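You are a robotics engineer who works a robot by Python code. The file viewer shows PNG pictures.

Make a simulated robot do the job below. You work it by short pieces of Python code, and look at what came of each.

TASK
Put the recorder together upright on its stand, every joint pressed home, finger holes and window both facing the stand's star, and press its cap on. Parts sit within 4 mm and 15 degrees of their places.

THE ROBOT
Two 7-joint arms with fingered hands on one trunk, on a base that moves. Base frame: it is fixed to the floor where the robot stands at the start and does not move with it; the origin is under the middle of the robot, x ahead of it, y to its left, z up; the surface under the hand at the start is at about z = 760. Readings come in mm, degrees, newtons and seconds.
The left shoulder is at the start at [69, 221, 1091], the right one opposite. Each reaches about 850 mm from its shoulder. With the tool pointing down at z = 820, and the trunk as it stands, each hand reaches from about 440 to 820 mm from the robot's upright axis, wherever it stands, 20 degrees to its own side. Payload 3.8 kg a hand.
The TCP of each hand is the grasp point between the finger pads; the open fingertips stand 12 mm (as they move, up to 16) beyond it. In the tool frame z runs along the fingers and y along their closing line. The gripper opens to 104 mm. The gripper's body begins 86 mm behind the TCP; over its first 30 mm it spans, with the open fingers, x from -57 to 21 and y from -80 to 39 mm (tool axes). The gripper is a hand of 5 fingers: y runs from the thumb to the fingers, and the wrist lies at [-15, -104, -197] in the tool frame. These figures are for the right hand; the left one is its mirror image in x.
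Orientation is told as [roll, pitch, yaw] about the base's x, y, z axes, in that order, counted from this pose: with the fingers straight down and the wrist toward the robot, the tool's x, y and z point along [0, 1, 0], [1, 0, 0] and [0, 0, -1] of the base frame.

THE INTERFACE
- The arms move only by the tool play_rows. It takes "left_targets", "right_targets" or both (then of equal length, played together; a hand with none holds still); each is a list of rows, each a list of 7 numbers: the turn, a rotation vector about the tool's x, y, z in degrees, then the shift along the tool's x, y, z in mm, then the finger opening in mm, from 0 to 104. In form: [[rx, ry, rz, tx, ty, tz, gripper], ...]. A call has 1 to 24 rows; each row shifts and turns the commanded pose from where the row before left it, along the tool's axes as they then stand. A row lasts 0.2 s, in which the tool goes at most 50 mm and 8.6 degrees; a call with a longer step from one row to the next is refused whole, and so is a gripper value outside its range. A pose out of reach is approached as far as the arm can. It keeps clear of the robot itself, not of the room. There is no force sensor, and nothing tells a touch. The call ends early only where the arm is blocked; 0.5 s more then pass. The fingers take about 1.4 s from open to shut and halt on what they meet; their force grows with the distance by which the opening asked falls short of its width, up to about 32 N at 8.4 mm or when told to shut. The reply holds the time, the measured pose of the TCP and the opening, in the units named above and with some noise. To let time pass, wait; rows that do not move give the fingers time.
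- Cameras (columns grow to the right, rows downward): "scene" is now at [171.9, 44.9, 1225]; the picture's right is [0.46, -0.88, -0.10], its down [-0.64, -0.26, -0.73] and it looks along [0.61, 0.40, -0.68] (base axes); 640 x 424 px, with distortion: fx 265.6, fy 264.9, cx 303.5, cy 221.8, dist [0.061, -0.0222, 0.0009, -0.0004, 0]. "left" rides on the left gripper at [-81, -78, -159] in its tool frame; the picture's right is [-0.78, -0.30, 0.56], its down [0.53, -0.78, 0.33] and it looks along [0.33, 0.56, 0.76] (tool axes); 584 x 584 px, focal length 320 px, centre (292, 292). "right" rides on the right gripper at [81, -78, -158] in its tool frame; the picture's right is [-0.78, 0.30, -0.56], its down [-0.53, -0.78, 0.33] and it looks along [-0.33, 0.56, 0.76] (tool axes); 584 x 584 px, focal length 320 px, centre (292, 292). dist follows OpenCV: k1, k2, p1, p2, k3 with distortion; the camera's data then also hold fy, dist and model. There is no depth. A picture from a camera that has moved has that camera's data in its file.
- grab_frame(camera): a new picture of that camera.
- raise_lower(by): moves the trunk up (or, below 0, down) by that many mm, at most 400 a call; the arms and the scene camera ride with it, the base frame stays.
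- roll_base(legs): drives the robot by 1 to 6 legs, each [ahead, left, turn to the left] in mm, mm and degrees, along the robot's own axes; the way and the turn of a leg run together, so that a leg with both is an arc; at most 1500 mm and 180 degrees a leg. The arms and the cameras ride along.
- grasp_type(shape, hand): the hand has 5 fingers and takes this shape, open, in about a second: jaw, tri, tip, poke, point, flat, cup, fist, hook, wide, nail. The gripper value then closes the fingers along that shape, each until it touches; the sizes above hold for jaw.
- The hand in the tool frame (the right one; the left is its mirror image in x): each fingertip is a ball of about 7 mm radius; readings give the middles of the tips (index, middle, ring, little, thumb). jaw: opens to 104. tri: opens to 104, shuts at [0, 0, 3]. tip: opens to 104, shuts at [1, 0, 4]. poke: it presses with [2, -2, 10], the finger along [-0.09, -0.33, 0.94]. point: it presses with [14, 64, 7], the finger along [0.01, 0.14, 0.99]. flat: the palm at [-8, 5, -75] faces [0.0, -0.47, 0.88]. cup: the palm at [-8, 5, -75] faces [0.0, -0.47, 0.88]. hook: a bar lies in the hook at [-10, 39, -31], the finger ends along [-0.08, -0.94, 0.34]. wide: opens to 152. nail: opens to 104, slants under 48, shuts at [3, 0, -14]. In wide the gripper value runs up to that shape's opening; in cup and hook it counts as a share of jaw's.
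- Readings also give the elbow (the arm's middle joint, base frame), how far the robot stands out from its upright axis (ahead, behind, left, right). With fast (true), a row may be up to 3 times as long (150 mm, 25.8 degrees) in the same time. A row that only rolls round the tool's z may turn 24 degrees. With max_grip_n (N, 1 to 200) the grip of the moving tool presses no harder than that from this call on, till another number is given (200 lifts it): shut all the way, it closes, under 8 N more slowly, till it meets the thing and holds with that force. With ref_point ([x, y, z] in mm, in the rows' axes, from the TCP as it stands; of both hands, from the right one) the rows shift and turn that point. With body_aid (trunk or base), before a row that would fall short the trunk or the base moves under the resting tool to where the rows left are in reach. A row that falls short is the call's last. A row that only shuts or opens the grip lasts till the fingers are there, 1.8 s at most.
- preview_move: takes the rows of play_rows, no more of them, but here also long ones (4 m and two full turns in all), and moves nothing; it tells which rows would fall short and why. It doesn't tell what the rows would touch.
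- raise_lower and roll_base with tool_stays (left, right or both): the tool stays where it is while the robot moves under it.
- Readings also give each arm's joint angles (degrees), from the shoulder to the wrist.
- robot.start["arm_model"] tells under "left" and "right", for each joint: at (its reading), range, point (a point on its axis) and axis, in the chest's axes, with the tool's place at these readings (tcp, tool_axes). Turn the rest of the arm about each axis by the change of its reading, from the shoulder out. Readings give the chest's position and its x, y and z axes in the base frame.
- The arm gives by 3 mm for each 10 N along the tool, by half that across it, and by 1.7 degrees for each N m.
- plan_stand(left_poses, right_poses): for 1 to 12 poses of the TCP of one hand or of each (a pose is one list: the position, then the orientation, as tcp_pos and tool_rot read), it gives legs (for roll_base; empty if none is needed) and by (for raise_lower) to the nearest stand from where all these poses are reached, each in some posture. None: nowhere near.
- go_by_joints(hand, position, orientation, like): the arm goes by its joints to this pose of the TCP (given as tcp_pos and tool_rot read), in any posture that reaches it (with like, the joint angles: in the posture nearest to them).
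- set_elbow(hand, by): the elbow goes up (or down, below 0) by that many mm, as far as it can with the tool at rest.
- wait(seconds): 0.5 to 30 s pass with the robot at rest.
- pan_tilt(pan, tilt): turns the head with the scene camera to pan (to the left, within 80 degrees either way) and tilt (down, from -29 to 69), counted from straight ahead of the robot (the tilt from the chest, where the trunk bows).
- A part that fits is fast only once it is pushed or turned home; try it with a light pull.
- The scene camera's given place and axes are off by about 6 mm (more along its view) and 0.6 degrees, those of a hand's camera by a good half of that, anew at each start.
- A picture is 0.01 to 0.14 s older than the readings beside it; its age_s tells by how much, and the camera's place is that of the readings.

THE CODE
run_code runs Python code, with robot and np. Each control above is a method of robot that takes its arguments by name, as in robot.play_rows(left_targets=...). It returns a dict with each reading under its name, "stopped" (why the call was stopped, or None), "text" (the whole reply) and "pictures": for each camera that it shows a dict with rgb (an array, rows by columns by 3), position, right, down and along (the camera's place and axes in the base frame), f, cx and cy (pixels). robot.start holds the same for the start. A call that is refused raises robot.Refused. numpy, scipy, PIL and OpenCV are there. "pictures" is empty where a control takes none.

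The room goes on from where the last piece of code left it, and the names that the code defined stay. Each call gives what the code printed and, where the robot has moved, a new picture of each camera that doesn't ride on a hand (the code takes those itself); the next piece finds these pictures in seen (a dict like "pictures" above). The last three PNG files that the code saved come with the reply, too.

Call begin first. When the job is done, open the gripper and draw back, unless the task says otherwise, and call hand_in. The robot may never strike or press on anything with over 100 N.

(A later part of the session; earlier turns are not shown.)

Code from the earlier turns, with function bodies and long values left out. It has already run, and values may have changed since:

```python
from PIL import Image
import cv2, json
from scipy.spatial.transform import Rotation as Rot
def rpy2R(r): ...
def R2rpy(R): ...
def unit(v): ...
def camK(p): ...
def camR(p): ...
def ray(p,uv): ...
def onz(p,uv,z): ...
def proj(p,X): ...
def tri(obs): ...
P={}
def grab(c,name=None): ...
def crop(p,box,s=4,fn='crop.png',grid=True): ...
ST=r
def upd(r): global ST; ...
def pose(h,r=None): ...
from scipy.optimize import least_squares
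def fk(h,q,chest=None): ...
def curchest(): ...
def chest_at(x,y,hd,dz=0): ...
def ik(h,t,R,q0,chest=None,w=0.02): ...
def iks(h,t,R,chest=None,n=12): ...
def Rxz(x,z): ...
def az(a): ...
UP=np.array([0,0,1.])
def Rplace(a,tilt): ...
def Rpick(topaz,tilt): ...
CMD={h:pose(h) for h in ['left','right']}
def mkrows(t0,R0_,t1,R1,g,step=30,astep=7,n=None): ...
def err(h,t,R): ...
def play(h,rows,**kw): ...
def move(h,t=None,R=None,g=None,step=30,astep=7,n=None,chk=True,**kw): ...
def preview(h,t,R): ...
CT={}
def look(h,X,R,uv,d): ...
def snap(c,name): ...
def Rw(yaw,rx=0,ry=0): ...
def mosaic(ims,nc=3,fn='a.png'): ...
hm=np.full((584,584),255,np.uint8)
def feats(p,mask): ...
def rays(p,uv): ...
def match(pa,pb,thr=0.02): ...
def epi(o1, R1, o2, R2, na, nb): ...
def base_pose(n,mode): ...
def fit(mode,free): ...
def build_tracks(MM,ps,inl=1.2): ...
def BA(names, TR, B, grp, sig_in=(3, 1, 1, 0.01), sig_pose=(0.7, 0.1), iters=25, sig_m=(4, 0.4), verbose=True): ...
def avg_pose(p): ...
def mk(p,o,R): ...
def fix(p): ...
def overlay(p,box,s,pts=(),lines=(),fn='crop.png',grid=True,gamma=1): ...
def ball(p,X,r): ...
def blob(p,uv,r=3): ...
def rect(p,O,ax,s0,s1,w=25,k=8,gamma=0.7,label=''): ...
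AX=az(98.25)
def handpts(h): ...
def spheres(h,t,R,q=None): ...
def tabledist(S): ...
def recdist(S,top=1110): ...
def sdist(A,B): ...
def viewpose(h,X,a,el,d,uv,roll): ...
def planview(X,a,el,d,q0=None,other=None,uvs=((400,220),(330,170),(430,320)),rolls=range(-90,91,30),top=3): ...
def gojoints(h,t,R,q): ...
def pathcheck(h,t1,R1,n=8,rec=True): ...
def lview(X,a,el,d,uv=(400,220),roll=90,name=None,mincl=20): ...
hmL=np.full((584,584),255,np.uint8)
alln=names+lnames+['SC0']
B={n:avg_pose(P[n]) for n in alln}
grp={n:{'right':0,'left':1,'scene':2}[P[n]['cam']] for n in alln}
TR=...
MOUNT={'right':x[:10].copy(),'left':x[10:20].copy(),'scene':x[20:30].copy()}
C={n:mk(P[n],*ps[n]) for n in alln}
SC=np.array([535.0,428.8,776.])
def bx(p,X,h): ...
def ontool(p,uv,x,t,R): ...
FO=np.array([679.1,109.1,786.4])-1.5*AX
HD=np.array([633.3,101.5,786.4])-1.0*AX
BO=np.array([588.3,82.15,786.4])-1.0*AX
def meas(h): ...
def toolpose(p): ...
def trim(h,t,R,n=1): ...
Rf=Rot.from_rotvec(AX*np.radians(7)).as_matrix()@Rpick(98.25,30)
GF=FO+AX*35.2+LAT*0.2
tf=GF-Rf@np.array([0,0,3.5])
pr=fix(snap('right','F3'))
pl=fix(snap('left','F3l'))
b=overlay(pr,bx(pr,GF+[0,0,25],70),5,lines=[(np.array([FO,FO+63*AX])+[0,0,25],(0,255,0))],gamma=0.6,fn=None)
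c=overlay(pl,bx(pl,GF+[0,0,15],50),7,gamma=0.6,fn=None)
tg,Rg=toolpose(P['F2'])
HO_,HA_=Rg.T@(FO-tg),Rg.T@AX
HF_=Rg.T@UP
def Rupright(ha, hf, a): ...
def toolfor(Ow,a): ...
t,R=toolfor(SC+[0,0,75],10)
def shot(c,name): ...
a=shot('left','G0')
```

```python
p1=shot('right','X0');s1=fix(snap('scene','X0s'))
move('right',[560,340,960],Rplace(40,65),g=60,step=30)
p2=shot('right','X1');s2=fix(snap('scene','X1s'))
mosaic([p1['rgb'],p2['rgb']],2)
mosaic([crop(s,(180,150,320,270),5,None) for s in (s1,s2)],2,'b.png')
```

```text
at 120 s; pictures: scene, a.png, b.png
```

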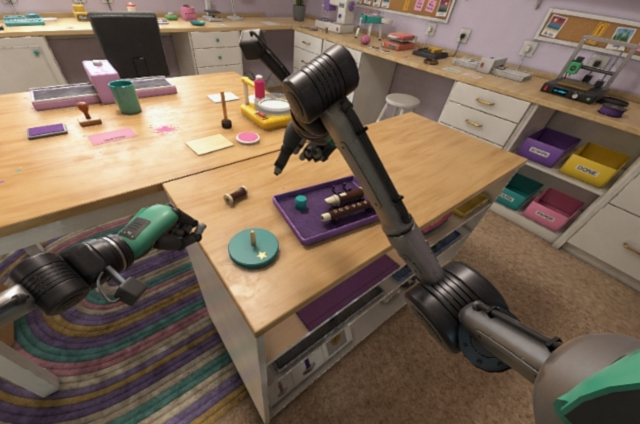

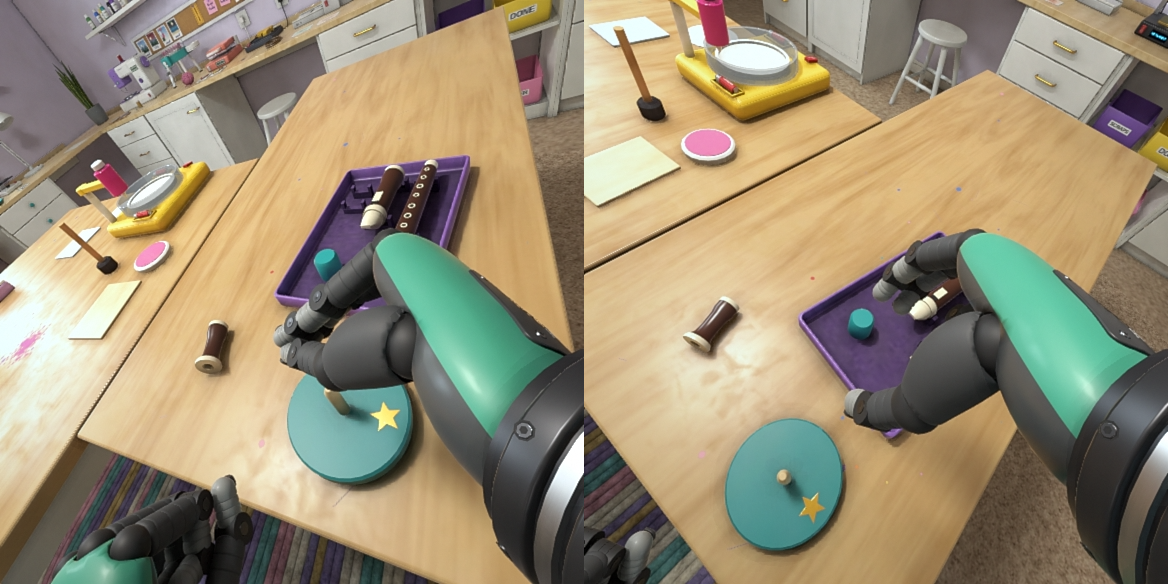

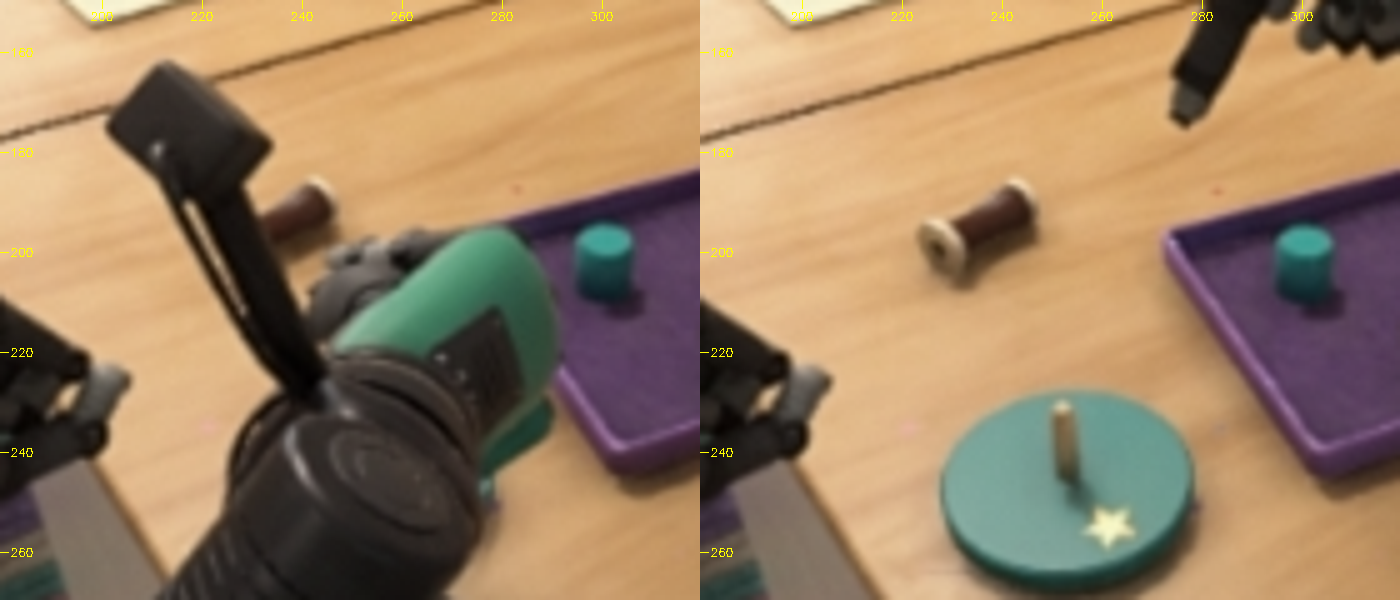

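```python
from scipy.ndimage import map_coordinates, gaussian_filter
FOOT=dict(prof=[(0,15.8),(1,16.3),(4,16.3),(6,15),(9,12.3),(13,10.6),(20,10.1),(30,9.9),(40,10.6),(47,12.4),(57.5,12.5),(57.6,13),(63,13)],circ=[(0.3,16),(6,15),(57.5,13),(63,12.8)])
BODY=dict(prof=[(0,7.3),(2,8.6),(14.2,8.6),(14.3,9.9),(155.4,11.5),(155.5,9.6),(171,9.6),(173,8.3)],circ=[(0,7.3),(14.3,9.9),(155.4,11.5),(173,8.3)])
HEAD=dict(prof=[(0,15),(6.5,15),(6.6,14.6),(19,14.4),(27,12.5),(85,12.4),(85.1,13.5),(88,15),(97,15),(97.1,12.5),(104,12.3)],circ=[(0,15),(6.5,15),(85.1,13.3),(97,15)])
def contour(M,O,ax,cam,srange=None):
    pr=np.array(M['prof'],float);v=cam-O;h=v@ax;e1=v-h*ax;D=np.linalg.norm(e1);e1=e1/D;e2=np.cross(ax,e1)
    Xs=[];Ts=[]
    for (s0,r0),(s1,r1) in zip(pr[:-1],pr[1:]):
        if s1-s0<2.5: continue
        k=(r1-r0)/(s1-s0)
        for s in np.arange(s0+1,s1-0.5,2.0):
            r=r0+k*(s-s0);c=(r+k*(h-s))/D
            if abs(c)>0.9: continue
            for sg in (1,-1):
                n=c*e1+sg*np.sqrt(1-c*c)*e2;Xs.append(O+s*ax+r*n);Ts.append(ax+k*n)
    for s,r in M['circ']:
        for a in np.linspace(0,2*np.pi,int(r*3),endpoint=False):
            n=np.cos(a)*e1+np.sin(a)*e2;Xs.append(O+s*ax+r*n);Ts.append(np.cross(ax,n))
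    Xs=np.array(Xs);Ts=np.array(Ts);d=cam-Xs;d/=np.linalg.norm(d,axis=1,keepdims=True)
    Q=Xs[:,None]+d[:,None]*np.arange(1,70,0.7)[None,:,None]-O;s=Q@ax;r=np.linalg.norm(Q-s[...,None]*ax,axis=2)
    vis=~((r<np.interp(s,pr[:,0],pr[:,1],left=0,right=0)-0.35)&(s>pr[0,0]+0.4)&(s<pr[-1,0]-0.3)).any(1)
    if srange is not None:
        ss=(Xs-O)@ax;vis&=np.any([(ss>=a)&(ss<=b) for a,b in srange],axis=0)
    return Xs[vis],Ts[vis]
def edges(p,X,T,rad):
    if 'sm' not in p: p['sm']=gaussian_filter(p['rgb'].astype(float),(0.5,0.5,0))
    u=proj(p,X);tn=proj(p,X+0.1*T)-u;tn/=np.linalg.norm(tn,axis=1,keepdims=True);n=np.c_[-tn[:,1],tn[:,0]]
    o=np.arange(-rad-0.5,rad+0.51,0.25);pr=0
    for k in (-0.8,0,0.8):
        U=u[:,None]+n[:,None]*o[None,:,None]+k*tn[:,None]
        pr=pr+np.stack([map_coordinates(p['sm'][...,c],[U[...,1],U[...,0]],order=1,mode='nearest') for c in range(3)],2)/3
    g=np.linalg.norm(pr[:,4:]-pr[:,:-4],axis=2);o=o[2:-2]
    gw=g*np.exp(-0.5*(o/(rad*0.9))**2);i=gw.argmax(1)
    gm=g[np.arange(len(u)),i];ok=(i>0)&(i<len(o)-1)&(gm>10)&(u>3).all(1)&(u[:,0]<p['rgb'].shape[1]-3)&(u[:,1]<p['rgb'].shape[0]-3)
    wv=np.maximum(g-0.6*gm[:,None],0)*(np.abs(o[None]-o[i][:,None])<1.3);off=(wv*o).sum(1)/(wv.sum(1)+1e-9)
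    if 'mask' in p: ok&=p['mask'][np.clip(u[:,1].astype(int),0,583),np.clip(u[:,0].astype(int),0,583)]>0
    return u+n*off[:,None],n,ok,np.minimum(gm/40,1)
def fitrev(M,views,O,ax,intool=False,rads=(6,4,3,2,1.5,1.5),sig=(5,8),srange=None,verbose=True):
    O=np.array(O,float);ax=unit(ax);O0=O.copy();ax0=ax.copy();mid=M['prof'][-1][0]/2
    for rad in rads:
        dat=[]
        for p in views:
            t,R=p['tool'] if intool else (np.zeros(3),np.eye(3))
            X,T=contour(M,R@O+t,R@ax,p['position'],srange);u,n,ok,w=edges(p,X,T,rad)
            dat.append((p,t,R,((X-t)@R)[ok],u[ok],n[ok],w[ok]))
        b=np.linalg.svd(ax[None])[2][1:];c=O+mid*ax
        def tr(x): return Rot.from_rotvec(np.radians(x[3]*b[0]+x[4]*b[1])).as_matrix()
        def f(x):
            Rr=tr(x);r=[((proj(p,(((X-c)@Rr.T+c+x[:3])@R.T+t))-u)*n).sum(1)*np.sqrt(w) for p,t,R,X,u,n,w in dat]
            return np.r_[np.concatenate(r),(c+x[:3]-O0-mid*ax0)/sig[0],np.degrees(np.cross(ax0,Rr@ax))/sig[1]]
        s=least_squares(f,np.zeros(5),loss='cauchy',f_scale=max(0.4,rad/4));x=s.x
        ax=tr(x)@ax;O=c+x[:3]-mid*ax
    if verbose: print('fit n',len(s.fun),'med px',np.round(np.median(np.abs(s.fun)),2),'O',O,'ax',np.round(ax*100,1))
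    return O,ax
def showfit(M,views,O,ax,intool=False,size=560,half=None,at=None,fn='a.png',nc=3,extra=(),gamma=0.7):
    ims=[]
    for p in views:
        t,R=p['tool'] if intool else (np.zeros(3),np.eye(3));Ow,aw=R@O+t,R@ax
        X,T=contour(M,Ow,aw,p['position']);u=proj(p,X)
        if at is None: cc=(u.max(0)+u.min(0))/2;h=int((u.max(0)-u.min(0)).max()/2+12)
        else: cc=proj(p,at);h=int(half*p['f']/np.linalg.norm(at-p['position']))
        for M2,O2,a2 in extra: u=np.vstack([u,proj(p,contour(M2,O2,a2,p['position'])[0])])
        box=(int(cc[0]-h),int(cc[1]-h),int(cc[0]-h)+2*h,int(cc[1]-h)+2*h);s=size/(2*h)
        q=dict(p);q['rgb']=(255*(p['rgb']/255.)**gamma).astype(np.uint8)
        a=cv2.resize(crop(q,box,s,None),(size,size))
        for v in u: cv2.circle(a,tuple(int(z) for z in ((v-box[:2]+.5)*s-.5)*16),20,(255,0,0),-1,cv2.LINE_AA,4)
        ims.append(a)
    mosaic(ims,min(nc,len(ims)),fn)
b0=tri([(C['X0'],(208,367)),(C['X1'],(696,345)) if False else (C['X1'],(112,345)),(s2,(227.5,199))]);t0=tri([(C['X0'],(218,325)),(C['X1'],(145,302)),(s2,(243.5,189.5))]);print(b0,t0)
vs=[C['X0'],C['X1'],s2]
FO2,FA2=fitrev(FOOT,vs,b0[0],t0[0]-b0[0]);print(np.degrees(np.arctan2(FA2[1],FA2[0])))
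showfit(FOOT,vs,FO2,FA2)
print('check others');
fitrev(HEAD,[C[n] for n in ['T0','T1','T2','T3','T4']],HD,AX);fitrev(HEAD,[C['X0'],C['G0']],HD,AX)
fitrev(BODY,[C[n] for n in ['T0','T1','T2','T3','T4']],BO,AX);fitrev(BODY,[C['X0'],C['G0']],BO,AX)
fitrev(FOOT,[C[n] for n in ['T0','T1','T2','T3','T4']],FO,AX);print(FO,HD,BO)
```

```text
(array([706.27, 458.13, 776.97]), [array([-0.2, -0.7]), array([-0.1,  0.1]), array([-0.1,  0.3])]) (array([746.85, 407.99, 770.75]), [array([-0.7,  1. ]), array([0.3, 0.2]), array([ 0.5, -0.2])])
fit n 486 med px 0.34 O [709.6  458.63 772.9 ] ax [ 58.2 -81.2  -5.4]
-54.37051096169895
check others
fit n 926 med px 0.39 O [633.94 101.51 784.64] ax [-15.7  98.7   2.3]
fit n 349 med px 0.29 O [630.62 101.88 785.01] ax [-13.5  99.1   2.4]
fit n 1115 med px 0.37 O [588.51  80.72 785.6 ] ax [-14.3  99.    0.4]
fit n 352 med px 0.37 O [586.14  81.45 785.81] ax [-13.2  99.1   0.3]
fit n 793 med px 0.35 O [679.16 107.86 785.79] ax [-14.4  99.    0.1]
[679.32 107.62 786.4 ] [633.44 100.51 786.4 ] [588.44  81.16 786.4 ]
at 120 s; pictures: a.png
```

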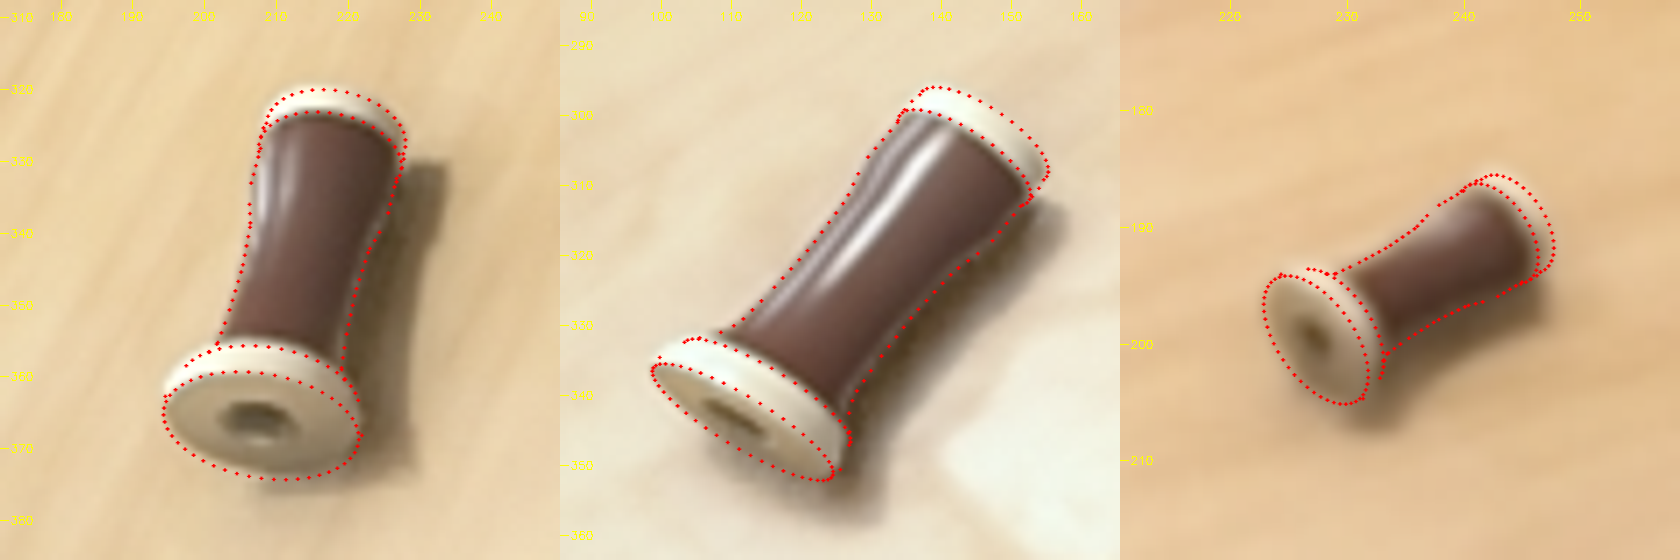

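```python
kd={n:{(round(u,2),round(v,2)):i for i,(u,v) in enumerate(P[n]['F'][0])} for n in alln}
x,ps,XM=BA(alln,TR,B,grp,sig_in=(1e-3,1,1,1e-5),iters=8,sig_pose=(0.5,0.07),sig_m=(5,0.5),verbose=False)
MAP={n:([],[]) for n in alln}
for X,(X_,tr) in zip(XM,TR):
    for n,u,v in tr: MAP[n][0].append(X);MAP[n][1].append(P[n]['F'][1][kd[n][(u,v)]])
def register(q):
    h=q['cam'];k,d=feats(q,{'left':hmL,'right':hm,'scene':None}[h]);Xs=[];Us=[]
    for n,(X,D) in MAP.items():
        if len(X)<5: continue
        X=np.array(X);m=cv2.BFMatcher().knnMatch(np.array(D),d,k=2);m=[a for a,b in m if a.distance<0.8*b.distance]
        if not m: continue
        Xs.append(X[[a.queryIdx for a in m]]);Us.append(k[[a.trainIdx for a in m]])
    X=np.vstack(Xs);U=np.vstack(Us);_,i=np.unique(np.round(np.c_[X,U],1),axis=0,return_index=True);X,U=X[i],U[i]
    ok=((X-q['position'])@q['along']>50)&(np.linalg.norm(proj(q,X)-U,axis=1)<3.5);X,U=X[ok],U[ok]
    if len(X)<15: print('register: few',len(X));return q
    o,R=q['position'],camR(q)
    def g(x): return mk(P0,o+x[:3],Rot.from_rotvec(np.radians(x[3:])).as_matrix()@R)
    P0=dict(q);P0['cx']-=MOUNT[h][7];P0['cy']-=MOUNT[h][8]
    s=least_squares(lambda x:np.r_[((proj(g(x),X)-U)/0.5).ravel(),x[:3]/0.6,x[3:]/0.08],np.zeros(6),loss='cauchy')
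    print('reg',h,len(X),'near',(np.linalg.norm(X-o,axis=1)<700).sum(),s.x);return g(s.x)
def shot(c,name,reg=True):
    q=fix(snap(c,name))
    if reg: q=register(q)
    q['tool']=meas('right')
    if c=='right':
        m=MOUNT[c];Rc=camR(q)@Rot.from_rotvec(np.radians(m[3:6])).as_matrix().T;R=Rc@CT[c][1].T
        q['tool']=(q['position']-Rc@m[:3]-R@CT[c][0],R)
    C[name]=q;return q
mid=FO2+FA2*31
t=look('right',mid,Rw(36),(200,300),290);print(t,pathcheck('right',t,Rw(36)),preview('right',t,Rw(36))['text'])
for ro in [0,8]:
    R=Rot.from_rotvec(FA2*np.radians(ro)).as_matrix()@Rxz(-FA2,-UP);print(R.T,preview('right',mid+[0,0,4],R)['text'])
Rq=Rxz(-UP,az(-70));print(preview('right',SC+[0,0,35],Rq)['text'])
```

```text
[716.23 368.18 872.35] (array([102.35, -34.25, 168.03]), np.float64(0.014439570979690125), array([ 82.96,   9.31, -28.53,  36.35,  47.79, -69.77, -28.48])) every row is in reach
right fingertips at the last pose, as now bent (base frame): [[741.0, 399.0, 869.0], [751.0, 385.0, 869.0], [725.0, 346.0, 928.0], [731.0, 336.0, 935.0], [685.0, 348.0, 870.0]]
[[-0.58  0.81  0.  ]
 [ 0.81  0.58  0.  ]
 [ 0.    0.   -1.  ]] right hand would fall short: row 11 (row 11: the arm is stretched; short by 9.0 mm and 3.0 degrees; the last pose is in reach with the trunk moved by -100.0 mm; with body_aid the robot looks for a place from which the rows are in reach)
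right fingertips at the last pose, as now bent (base frame): [[752.0, 464.0, 772.0], [763.0, 450.0, 772.0], [736.0, 411.0, 830.0], [742.0, 402.0, 837.0], [697.0, 414.0, 773.0]]
[[-0.58  0.82  0.  ]
 [ 0.81  0.57  0.14]
 [ 0.11  0.08 -0.99]] every row is in reach
right fingertips at the last pose, as now bent (base frame): [[753.0, 465.0, 777.0], [763.0, 450.0, 777.0], [730.0, 407.0, 829.0], [735.0, 397.0, 836.0], [697.0, 414.0, 767.0]]
every row is in reach
right fingertips at the last pose, as now bent (base frame): [[571.0, 440.0, 803.0], [571.0, 440.0, 821.0], [510.0, 480.0, 837.0], [506.0, 487.0, 848.0], [500.0, 415.0, 812.0]]
at 120 s; pictures: scene
```

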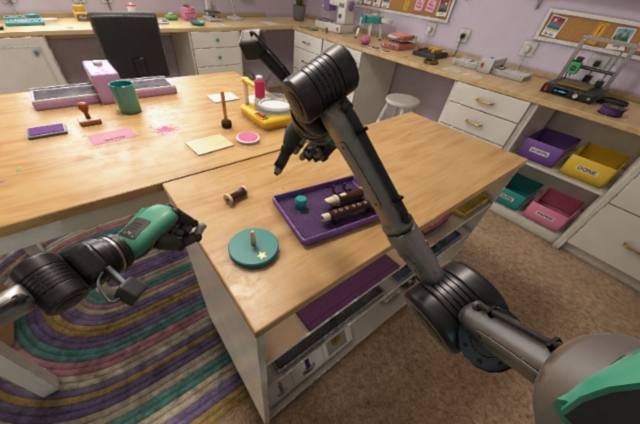

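```python
lview(SC+[0,0,90],125,20,380,(400,220),80)
def rebase():
    for h in ['left','right']: CMD[h]=meas(h)
r=upd(robot.roll_base(legs=[[35,0,0]]));print(r['stopped'],r['robot x, y, heading'],r['stands out']);rebase()
for i,R in enumerate([Rw(36),Rw(-5,0,-15)]):
    t=look('right',mid,R,(200,300),290);pv=preview('right',t,R);print(t,pv['text'])
    if 'every row' in pv['text']:
        move('right',t,R);shot('right','Y%d'%i)
shot('left','Yl')
vs=[C['Y0'],C['Y1'],C['Yl']]
FO2,FA2=fitrev(FOOT,vs,FO2+[-2,0,3],FA2);print(np.degrees(np.arctan2(FA2[1],FA2[0])))
showfit(FOOT,vs,FO2,FA2)
```

```text
None [-1.4, 515.3, -0.1] [639.0, 364.0, 566.0, 370.0]
[716.23 368.18 872.35] every row is in reach
right fingertips at the last pose, as now bent (base frame): [[742.0, 398.0, 868.0], [753.0, 383.0, 868.0], [726.0, 344.0, 927.0], [732.0, 335.0, 934.0], [687.0, 346.0, 869.0]]
reg right 85 near 16 [0.34 0.57 0.3  0.01 0.02 0.03]
[678.61 419.32 880.84] every row is in reach
right fingertips at the last pose, as now bent (base frame): [[718.0, 424.0, 874.0], [716.0, 407.0, 879.0], [672.0, 411.0, 940.0], [670.0, 402.0, 950.0], [642.0, 423.0, 878.0]]
reg right 168 near 25 [ 0.52  0.05 -0.12  0.   -0.02  0.03]
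reg left 241 near 28 [-0.32 -0.07  0.69 -0.01 -0.   -0.01]
fit n 449 med px 0.35 O [707.5  458.94 774.31] ax [ 58.2 -81.1  -6.4]
-54.35767340550931
at 130 s; pictures: scene, a.png
```

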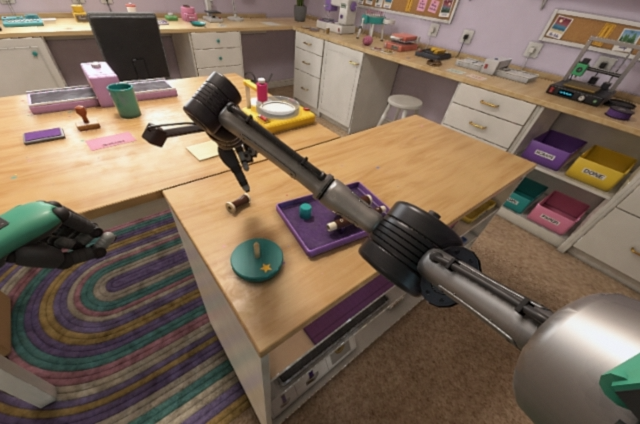

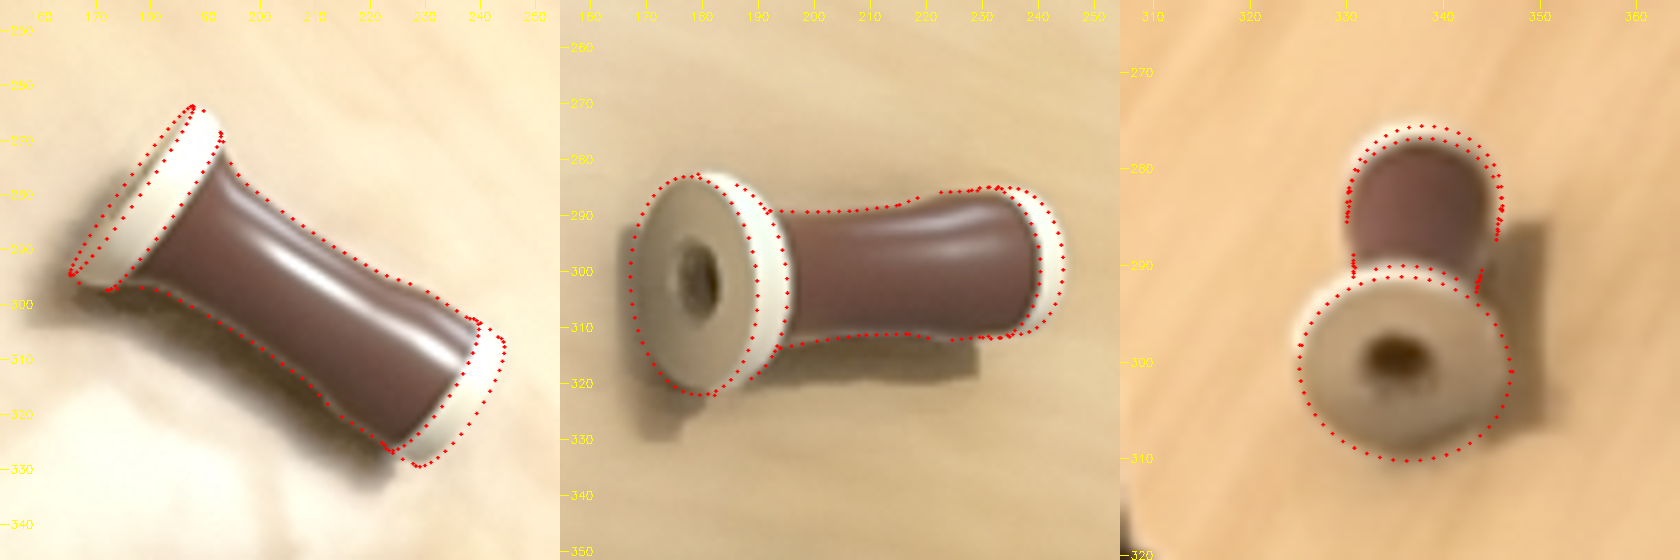

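```python
FO2=np.array([707.0,459.1,775.5]);FA2=unit([0.582,-0.811,-0.057])
Rf2=Rxz(-FA2,-UP-FA2*(-UP@FA2));GF2=FO2+FA2*33;tf2=GF2-Rf2@np.array([0,0,3.5])
print(preview('right',tf2,Rf2)['text'])
move('right',tf2+[0,0,60],Rf2,g=40,max_grip_n=8);move('right',tf2+[0,0,20],Rf2,step=12);trim('right',tf2+[0,0,20],Rf2)
move('right',tf2,Rf2,step=6)
p=shot('right','Z0');print(p['tool'][0]-tf2,ST['right_fingertips'],ST['right_joint angles'])
q=lview(GF2,126,15,330,(400,220),80,name='Z0l');pl=shot('left','Z0l')
showfit(FOOT,[p,pl],FO2,FA2,size=750,half=45,at=GF2)
```

```text
every row is in reach
right fingertips at the last pose, as now bent (base frame): [[752.0, 462.0, 774.0], [763.0, 447.0, 773.0], [738.0, 406.0, 830.0], [744.0, 396.0, 837.0], [697.0, 411.0, 774.0]]
trim err [ 0.34 -0.35 -0.49] [ 0.34 -0.03 -0.12]
reg right 79 near 24 [ 0.05  0.17 -0.13  0.02  0.01  0.03]
[ 1.65 -0.64  0.32] [[8.5, 27.0, 4.2], [-9.9, 28.0, 4.8], [-24.3, -6.5, -55.1], [-36.4, -8.0, -60.9], [0.0, -27.6, 2.7]] [73.0, 6.2, -32.7, 39.6, 48.4, -61.2, -23.1]
reg left 168 near 0 [ 0.31 -0.18 -0.03 -0.04  0.02  0.06]
at 140 s; pictures: scene, a.png
```

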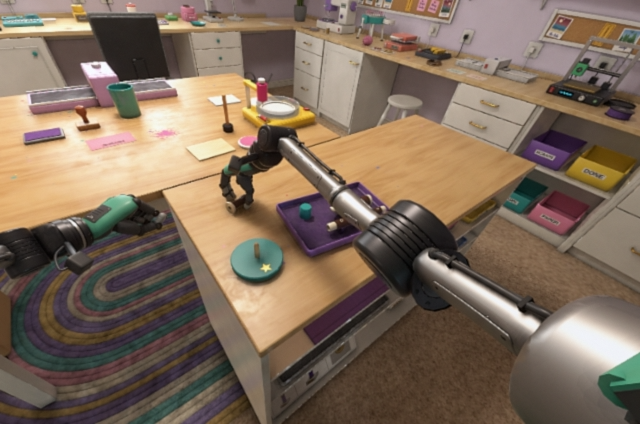

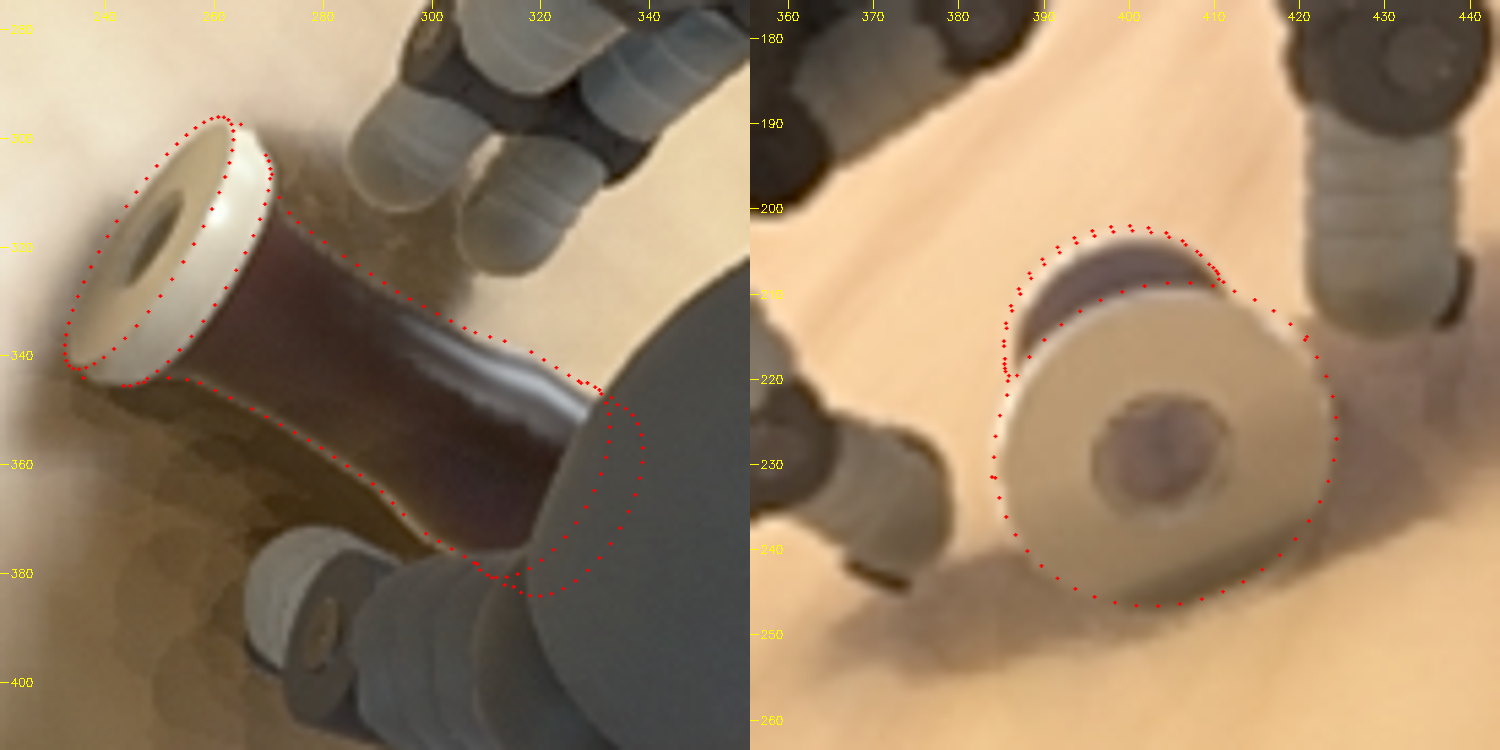

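```python
def plane(p,O,ex,ey,w,h,k=8,gamma=0.7,label='',grid=True):
    # view resampled onto the plane O+a*ex+b*ey (a right, b up)
    A,Bq=np.meshgrid(np.arange(-w,w,1/k),-np.arange(-h,h,1/k));X=np.array(O)+A[...,None]*ex+Bq[...,None]*ey
    c=(X-p['position'])@camR(p);u=c[...,:2]/c[...,2:]
    if 'dist' in p:
        r2=(u**2).sum(-1,keepdims=True);u=u*(1+p['dist'][0]*r2+p['dist'][1]*r2**2)
    a=cv2.remap((255*(p['rgb']/255.)**gamma).astype(np.uint8),(u[...,0]*p['f']+p['cx']).astype(np.float32),(u[...,1]*p.get('fy',p['f'])+p['cy']).astype(np.float32),cv2.INTER_CUBIC)
    if grid:
        st=5 if k>=6 else 10
        for s in range(-(int(w)//st)*st,int(w),st):
            X_=int((s+w)*k);cv2.line(a,(X_,0),(X_,7),(255,255,0),1);cv2.putText(a,str(s),(X_-9,19),0,0.35,(255,255,0),1)
        for s in range(-(int(h)//st)*st,int(h),st):
            Y=int((h-s)*k)
            cv2.line(a,(0,Y),(7,Y),(255,255,0),1);cv2.putText(a,str(s),(9,Y+4),0,0.35,(255,255,0),1)
        a[int(h*k),::5]=(0,255,0);a[::5,int(w*k)]=(0,255,0)
    cv2.putText(a,label,(35,a.shape[0]-6),0,0.45,(0,255,255),1)
    return a
CMD['right']=(CMD['right'][0]+[1.0,-0.4,0.3],CMD['right'][1]);move('right',tf2,Rf2)
move('right',g=0,max_grip_n=8)
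seq=[]
def rec(lbl):
    pl=fix(snap('left','tmp'));pr=grab('right');t,R=meas('right')
    print(lbl,ST['time_s'],ST['right_grip_width'],np.array(ST['right_fingertips'])[[0,1,4]].ravel())
    seq.append(np.vstack([plane(pl,t+R@[9,0,3.5],-R[:,1],-R[:,2],35,30,6,label=lbl),crop(pr,(220,280,360,400),3,None)]))
rec('closed')
move('right',tf2+[0,0,4],Rf2,step=2);rec('lift')
for i in range(2): robot.wait(seconds=7);rec('w%d'%i)
mosaic(seq,4)
```

```text
closed 142.3 15.0 [  8.7  15.2   3.3  -8.9  14.7   4.9  -0.5 -15.7   2.6]
lift 143.6 15.0 [  8.7  15.2   3.3  -8.9  14.7   4.9  -0.5 -15.7   2.6]
w0 151.1 15.5 [  9.2  13.7   4.3  -8.9  13.4   2.4   0.4 -16.    2.8]
w1 158.7 15.8 [  7.1  13.9   3.7  -8.   14.1   3.5   0.4 -16.    2.8]
at 159 s; pictures: scene, a.png
```

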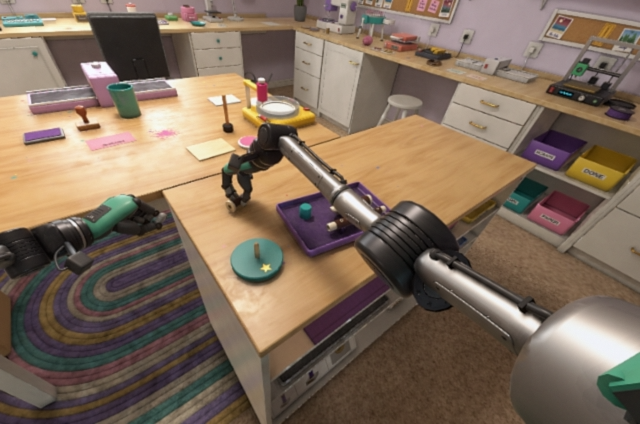

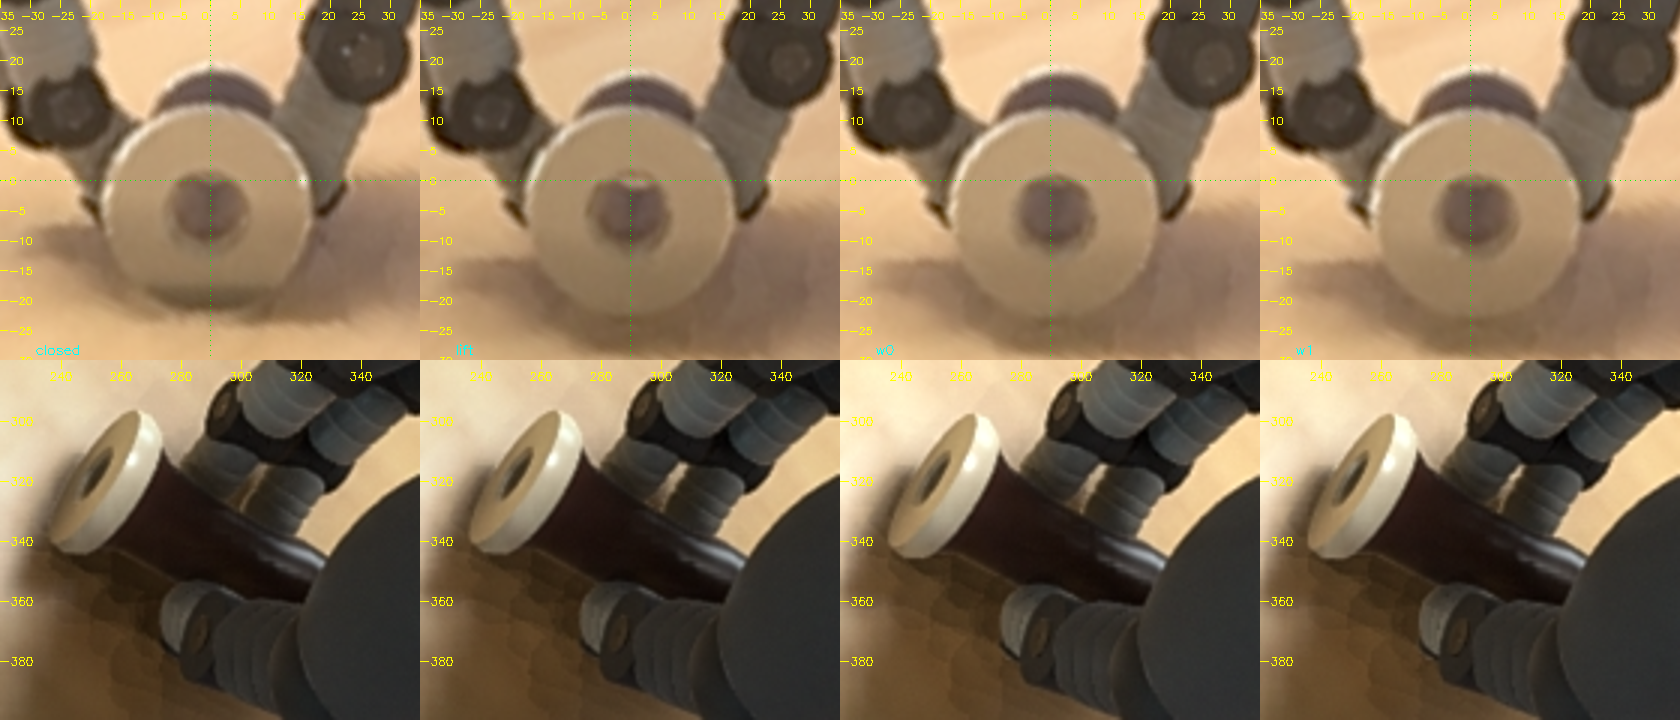

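```python
seq=[]
def rec(lbl):
    pl=fix(snap('left','tmp'));pr=grab('right');t,R=meas('right')
    g=cv2.cvtColor(pr['rgb'],cv2.COLOR_RGB2GRAY)
    print(lbl,ST['time_s'],ST['right_grip_width'],np.array(ST['right_fingertips'])[[0,1,4]].ravel())
    seq.append(np.vstack([plane(pl,t+R@[9,0,3.5],-R[:,1],-R[:,2],35,30,6,label=lbl),crop(pr,(228,285,333,390),4,None)]))
rec('start')
for k in range(2):
    move('right',tf2+[-30,0,10],Rot.from_euler('z',15,degrees=True).as_matrix()@Rf2,step=20);move('right',tf2+[0,0,4],Rf2,step=20)
rec('wiggled')
move('right',g=0,max_grip_n=18);rec('18N')
robot.wait(seconds=10);rec('18N+10s')
mosaic(seq,4)
```

```text
start 159.2 15.8 [  7.1  13.9   3.7  -8.   14.1   3.5   0.4 -16.    2.8]
wiggled 163.8 16.8 [  9.2  13.3   4.4  -9.5  14.1   3.5  -0.1 -16.1   2.7]
18N 164.9 14.5 [  7.4  13.8   4.5  -9.8  14.9   4.3   0.2 -14.8   2.8]
18N+10s 175.4 14.2 [  7.7  14.    2.8  -8.9  13.7   3.7   0.2 -14.8   2.8]
at 175 s; pictures: scene, a.png
```

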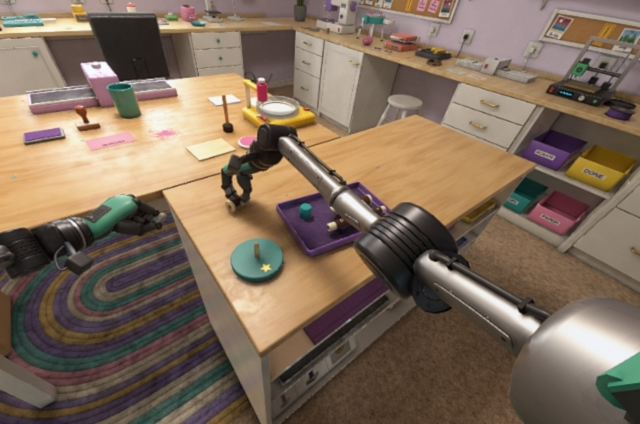

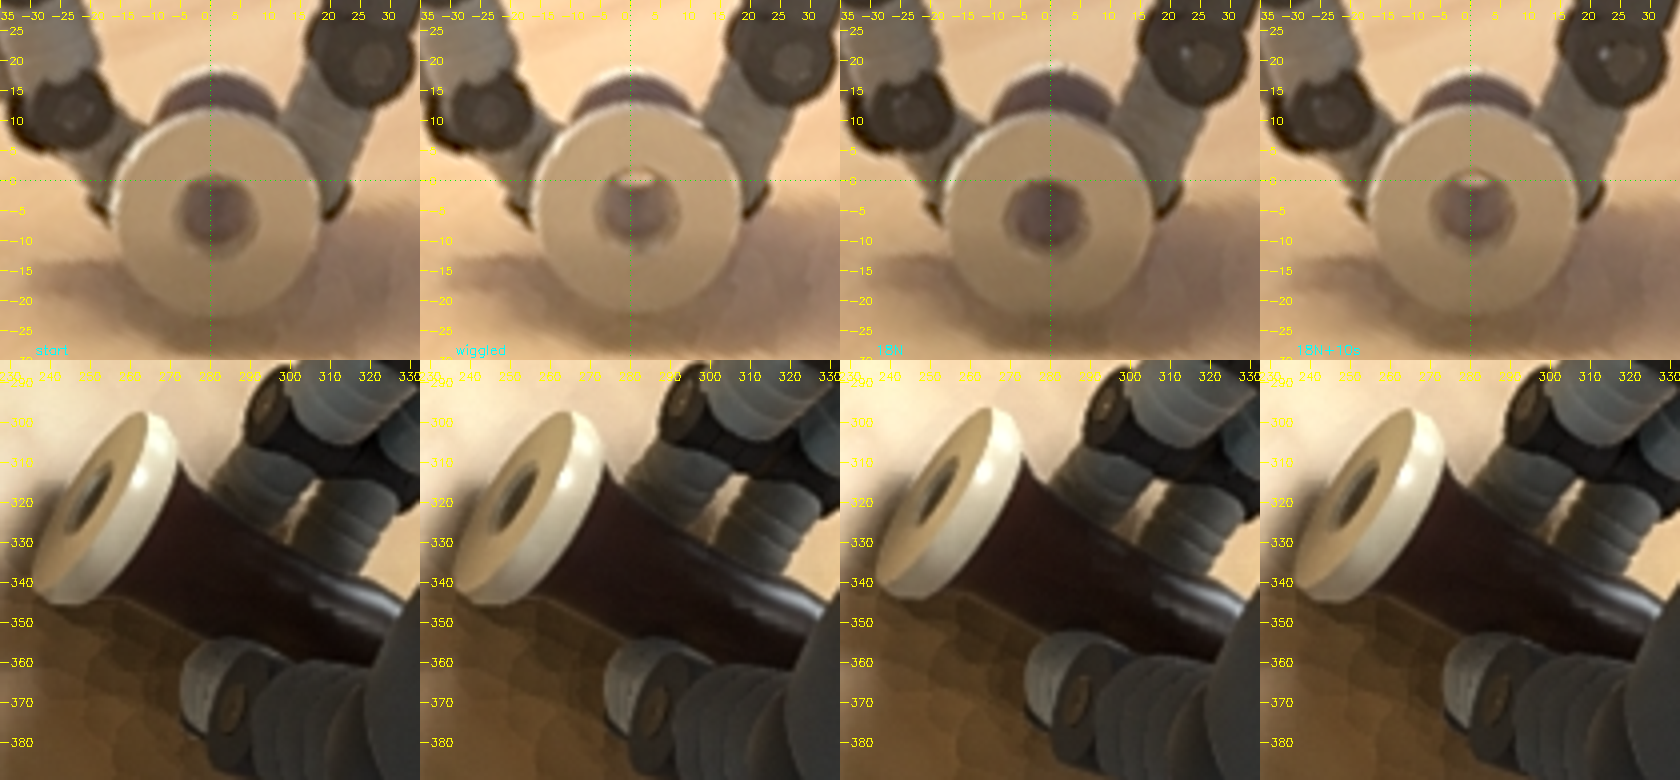

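```python
pr=shot('right','Z1');pl=shot('left','Z1l');pl['tool']=pr['tool']
mR=np.full((584,584),255,np.uint8);cv2.fillPoly(mR,[np.array([(270,352),(318,356),(322,345),(340,320),(400,300),(400,420),(265,420)],np.int32)],0);pr['mask']=mR
t,R=pr['tool']
HO_,HA_=fitrev(FOOT,[pr,pl],R.T@(FO2+[0,0,4]-t),R.T@FA2,intool=True,rads=(3,2,1.5,1.5),sig=(2,3))
showfit(FOOT,[pr,pl],HO_,HA_,intool=True,size=700)
HF_=np.array([0,0,-1.])
for a in [-60,-70,-80]:
    t,R=toolfor(SC,a);q,e=ik('right',t,R,np.array([45,10,-30,100,60,-60,-40.]));S=spheres('right',t,R,q)
    print(a,t,q,e,[round(tabledist(s[None])) for s in S],preview('right',t,R)['text'][:40])
```

```text
reg right 67 near 19 [-0.29  0.68  0.11  0.03 -0.03  0.07]
reg left 156 near 1 [ 0.09 -0.33 -0.26 -0.05  0.02  0.06]
fit n 179 med px 0.23 O [32.98 -0.45  3.02] ax [-100.    -1.2    1.9]
-60 [533.89 432.37 808.91] [ 49.    16.03 -81.    94.59 -50.75 -98.91   2.29] 0.013776773713466191 [23, 23, 23, 22, 39, 56, 22, 36, 113, 111, 89, 68, 49, 42, 68, 401, 331, 261, 191, 123] every row is in reach
right fingertips a
-70 [534.53 432.51 808.91] [  55.22    9.46  -84.82   85.22  -43.8  -109.23    5.74] 0.012515167759299456 [23, 23, 23, 27, 52, 79, 43, 57, 102, 101, 80, 60, 46, 59, 91, 401, 329, 256, 184, 112] every row is in reach
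right fingertips a
-80 [535.18 432.54 808.91] [  52.35    1.66  -77.28   74.26  -48.6  -112.      4.16] 0.014468946711188138 [23, 23, 24, 32, 63, 98, 60, 74, 98, 94, 71, 52, 52, 76, 111, 401, 328, 254, 181, 108] every row is in reach
right fingertips a
at 176 s; pictures: scene, a.png
```

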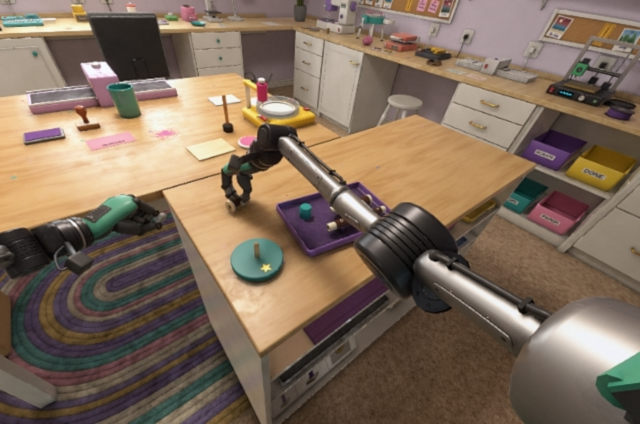

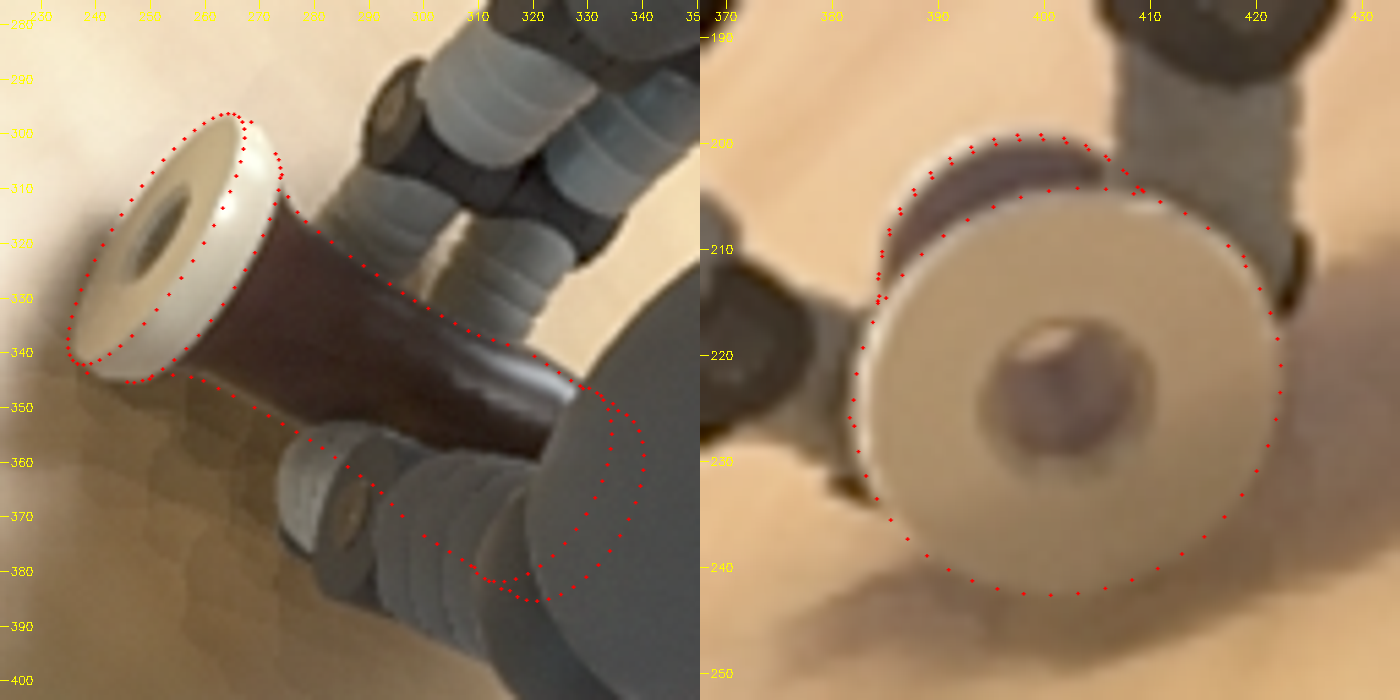

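```python
t,R=CMD['left'];t2=np.array([400,900,960.]);print(pathcheck('left',t2,R),preview('left',t2,R)['text'][:40]);move('left',t2,R)
def setref(box,thr=0):
    global REF,REFBOX
    REFBOX=box;g=cv2.cvtColor(grab('right')['rgb'],cv2.COLOR_RGB2GRAY);REF=g[box[1]:box[3],box[0]:box[2]]
def drift():
    g=cv2.cvtColor(grab('right')['rgb'],cv2.COLOR_RGB2GRAY);b=REFBOX
    m=cv2.matchTemplate(g[b[1]-10:b[3]+10,b[0]-10:b[2]+10],REF,cv2.TM_CCOEFF_NORMED);_,s,_,l=cv2.minMaxLoc(m)
    return np.array(l)-10,round(s,2)
def staged(t1,R1,n,box=(228,285,333,390),lim=3,step=20,astep=6,wmin=10):
    t0,Ra=CMD['right'];rv=Rot.from_matrix(Ra.T@R1).as_rotvec();ims=[]
    for i in range(1,n+1):
        r=move('right',t0+(t1-t0)*i/n,Ra@Rot.from_rotvec(rv*i/n).as_matrix(),step=step,astep=astep)
        d,s=drift();print(i,d,s,ST['right_grip_width'],np.round(ST['right_joint angles']))
        ims.append(cv2.resize(crop(grab('right'),box,3,None),(315,315)))
        if r['stopped'] or ST['right_grip_width']<wmin or (np.abs(d).max()>lim and s>0.6): print('HALT');break
    return ims
setref((250,315,275,338))
ims=staged(np.array([660,420,800.]),Rot.from_euler('z',-15,degrees=True).as_matrix()@Rf2,2)
mosaic(ims,2)
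t,R=toolfor(SC+[70,5,65],-65);print(pathcheck('right',t,R),preview('right',t,R)['text'])
```

```text
(array([ 66.39, 220.75, 183.61]), np.float64(0.014091915581222995), array([ 119.76,  118.38, -108.53,  110.15,  -25.66,   59.15,  108.42])) every row is in reach
left fingertips at
1 [0 0] 0.99 13.9 [ 63.  15. -35.  64.  42. -66.  -4.]
2 [ 0 -3] 0.98 13.9 [ 57.  19. -35.  80.  36. -71.  10.]
(array([ 35.02, -56.97, 277.94]), np.float64(0.0018398933871970533), array([  69.97,   11.1 ,  -87.62,   84.84,  -29.85, -102.75,    5.33])) every row is in reach
right fingertips at the last pose, as now bent (base frame): [[619.0, 439.0, 866.0], [619.0, 439.0, 882.0], [573.0, 494.0, 898.0], [569.0, 498.0, 910.0], [592.0, 427.0, 873.0]]
at 182 s; pictures: scene, a.png
```

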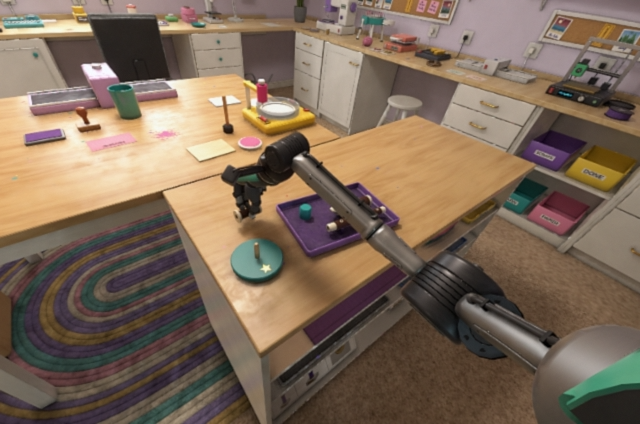

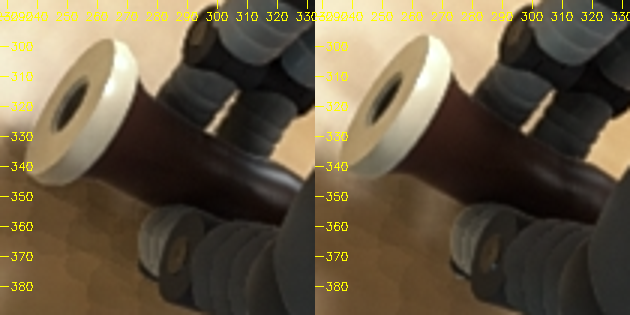

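```python
def drift(img=None,ref=None,box=None):
    g=cv2.cvtColor(grab('right')['rgb'] if img is None else img,cv2.COLOR_RGB2GRAY);b=REFBOX if box is None else box
    m=cv2.matchTemplate(g[b[1]-10:b[3]+10,b[0]-10:b[2]+10],REF if ref is None else ref,cv2.TM_CCOEFF_NORMED);_,s,_,l=cv2.minMaxLoc(m)
    l=np.array(l,float);x,y=int(l[0]),int(l[1])
    if 0<x<20 and 0<y<20:
        l[0]+=0.5*(m[y,x-1]-m[y,x+1])/(m[y,x-1]-2*m[y,x]+m[y,x+1]);l[1]+=0.5*(m[y-1,x]-m[y+1,x])/(m[y-1,x]-2*m[y,x]+m[y+1,x])
    return l-10,round(s,2)
ims=[]
for i in range(8):
    upd(robot.wait(seconds=0.5));p=grab('right');print(ST['time_s'],drift(p['rgb']),ST['right_grip_width'],np.array(ST['right_fingertips'])[[0,1,4]].ravel());ims.append(crop(p,(228,285,333,390),4,None))
mosaic(ims,4)
```

```text
182.5 (array([-0.13, -3.3 ]), 0.98) 13.9 [  8.3  14.4   3.7  -7.7  13.7   3.9   0.1 -14.7   3.1]
183.0 (array([-0.13, -3.3 ]), 0.98) 13.9 [  8.3  14.4   3.7  -7.7  13.7   3.9   0.1 -14.7   3.1]
183.5 (array([-0.13, -3.29]), 0.98) 13.9 [  8.3  14.4   3.7  -7.7  13.7   3.9   0.1 -14.7   3.1]
184.0 (array([-0.14, -3.31]), 0.98) 13.9 [  8.3  14.4   3.7  -7.7  13.7   3.9   0.1 -14.7   3.1]
184.5 (array([-0.13, -3.29]), 0.98) 13.9 [  8.3  14.4   3.7  -7.7  13.7   3.9   0.1 -14.7   3.1]
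185.0 (array([-0.13, -3.29]), 0.98) 13.9 [  8.3  14.4   3.7  -7.7  13.7   3.9   0.1 -14.7   3.1]
185.5 (array([-0.12, -3.28]), 0.98) 13.9 [  8.3  14.4   3.7  -7.7  13.7   3.9  -0.5 -14.5   2.3]
186.0 (array([-0.04, -2.13]), 0.98) 13.9 [  8.3  14.4   3.7  -7.7  13.7   3.9  -0.5 -14.5   2.3]
at 186 s; pictures: scene, a.png
```

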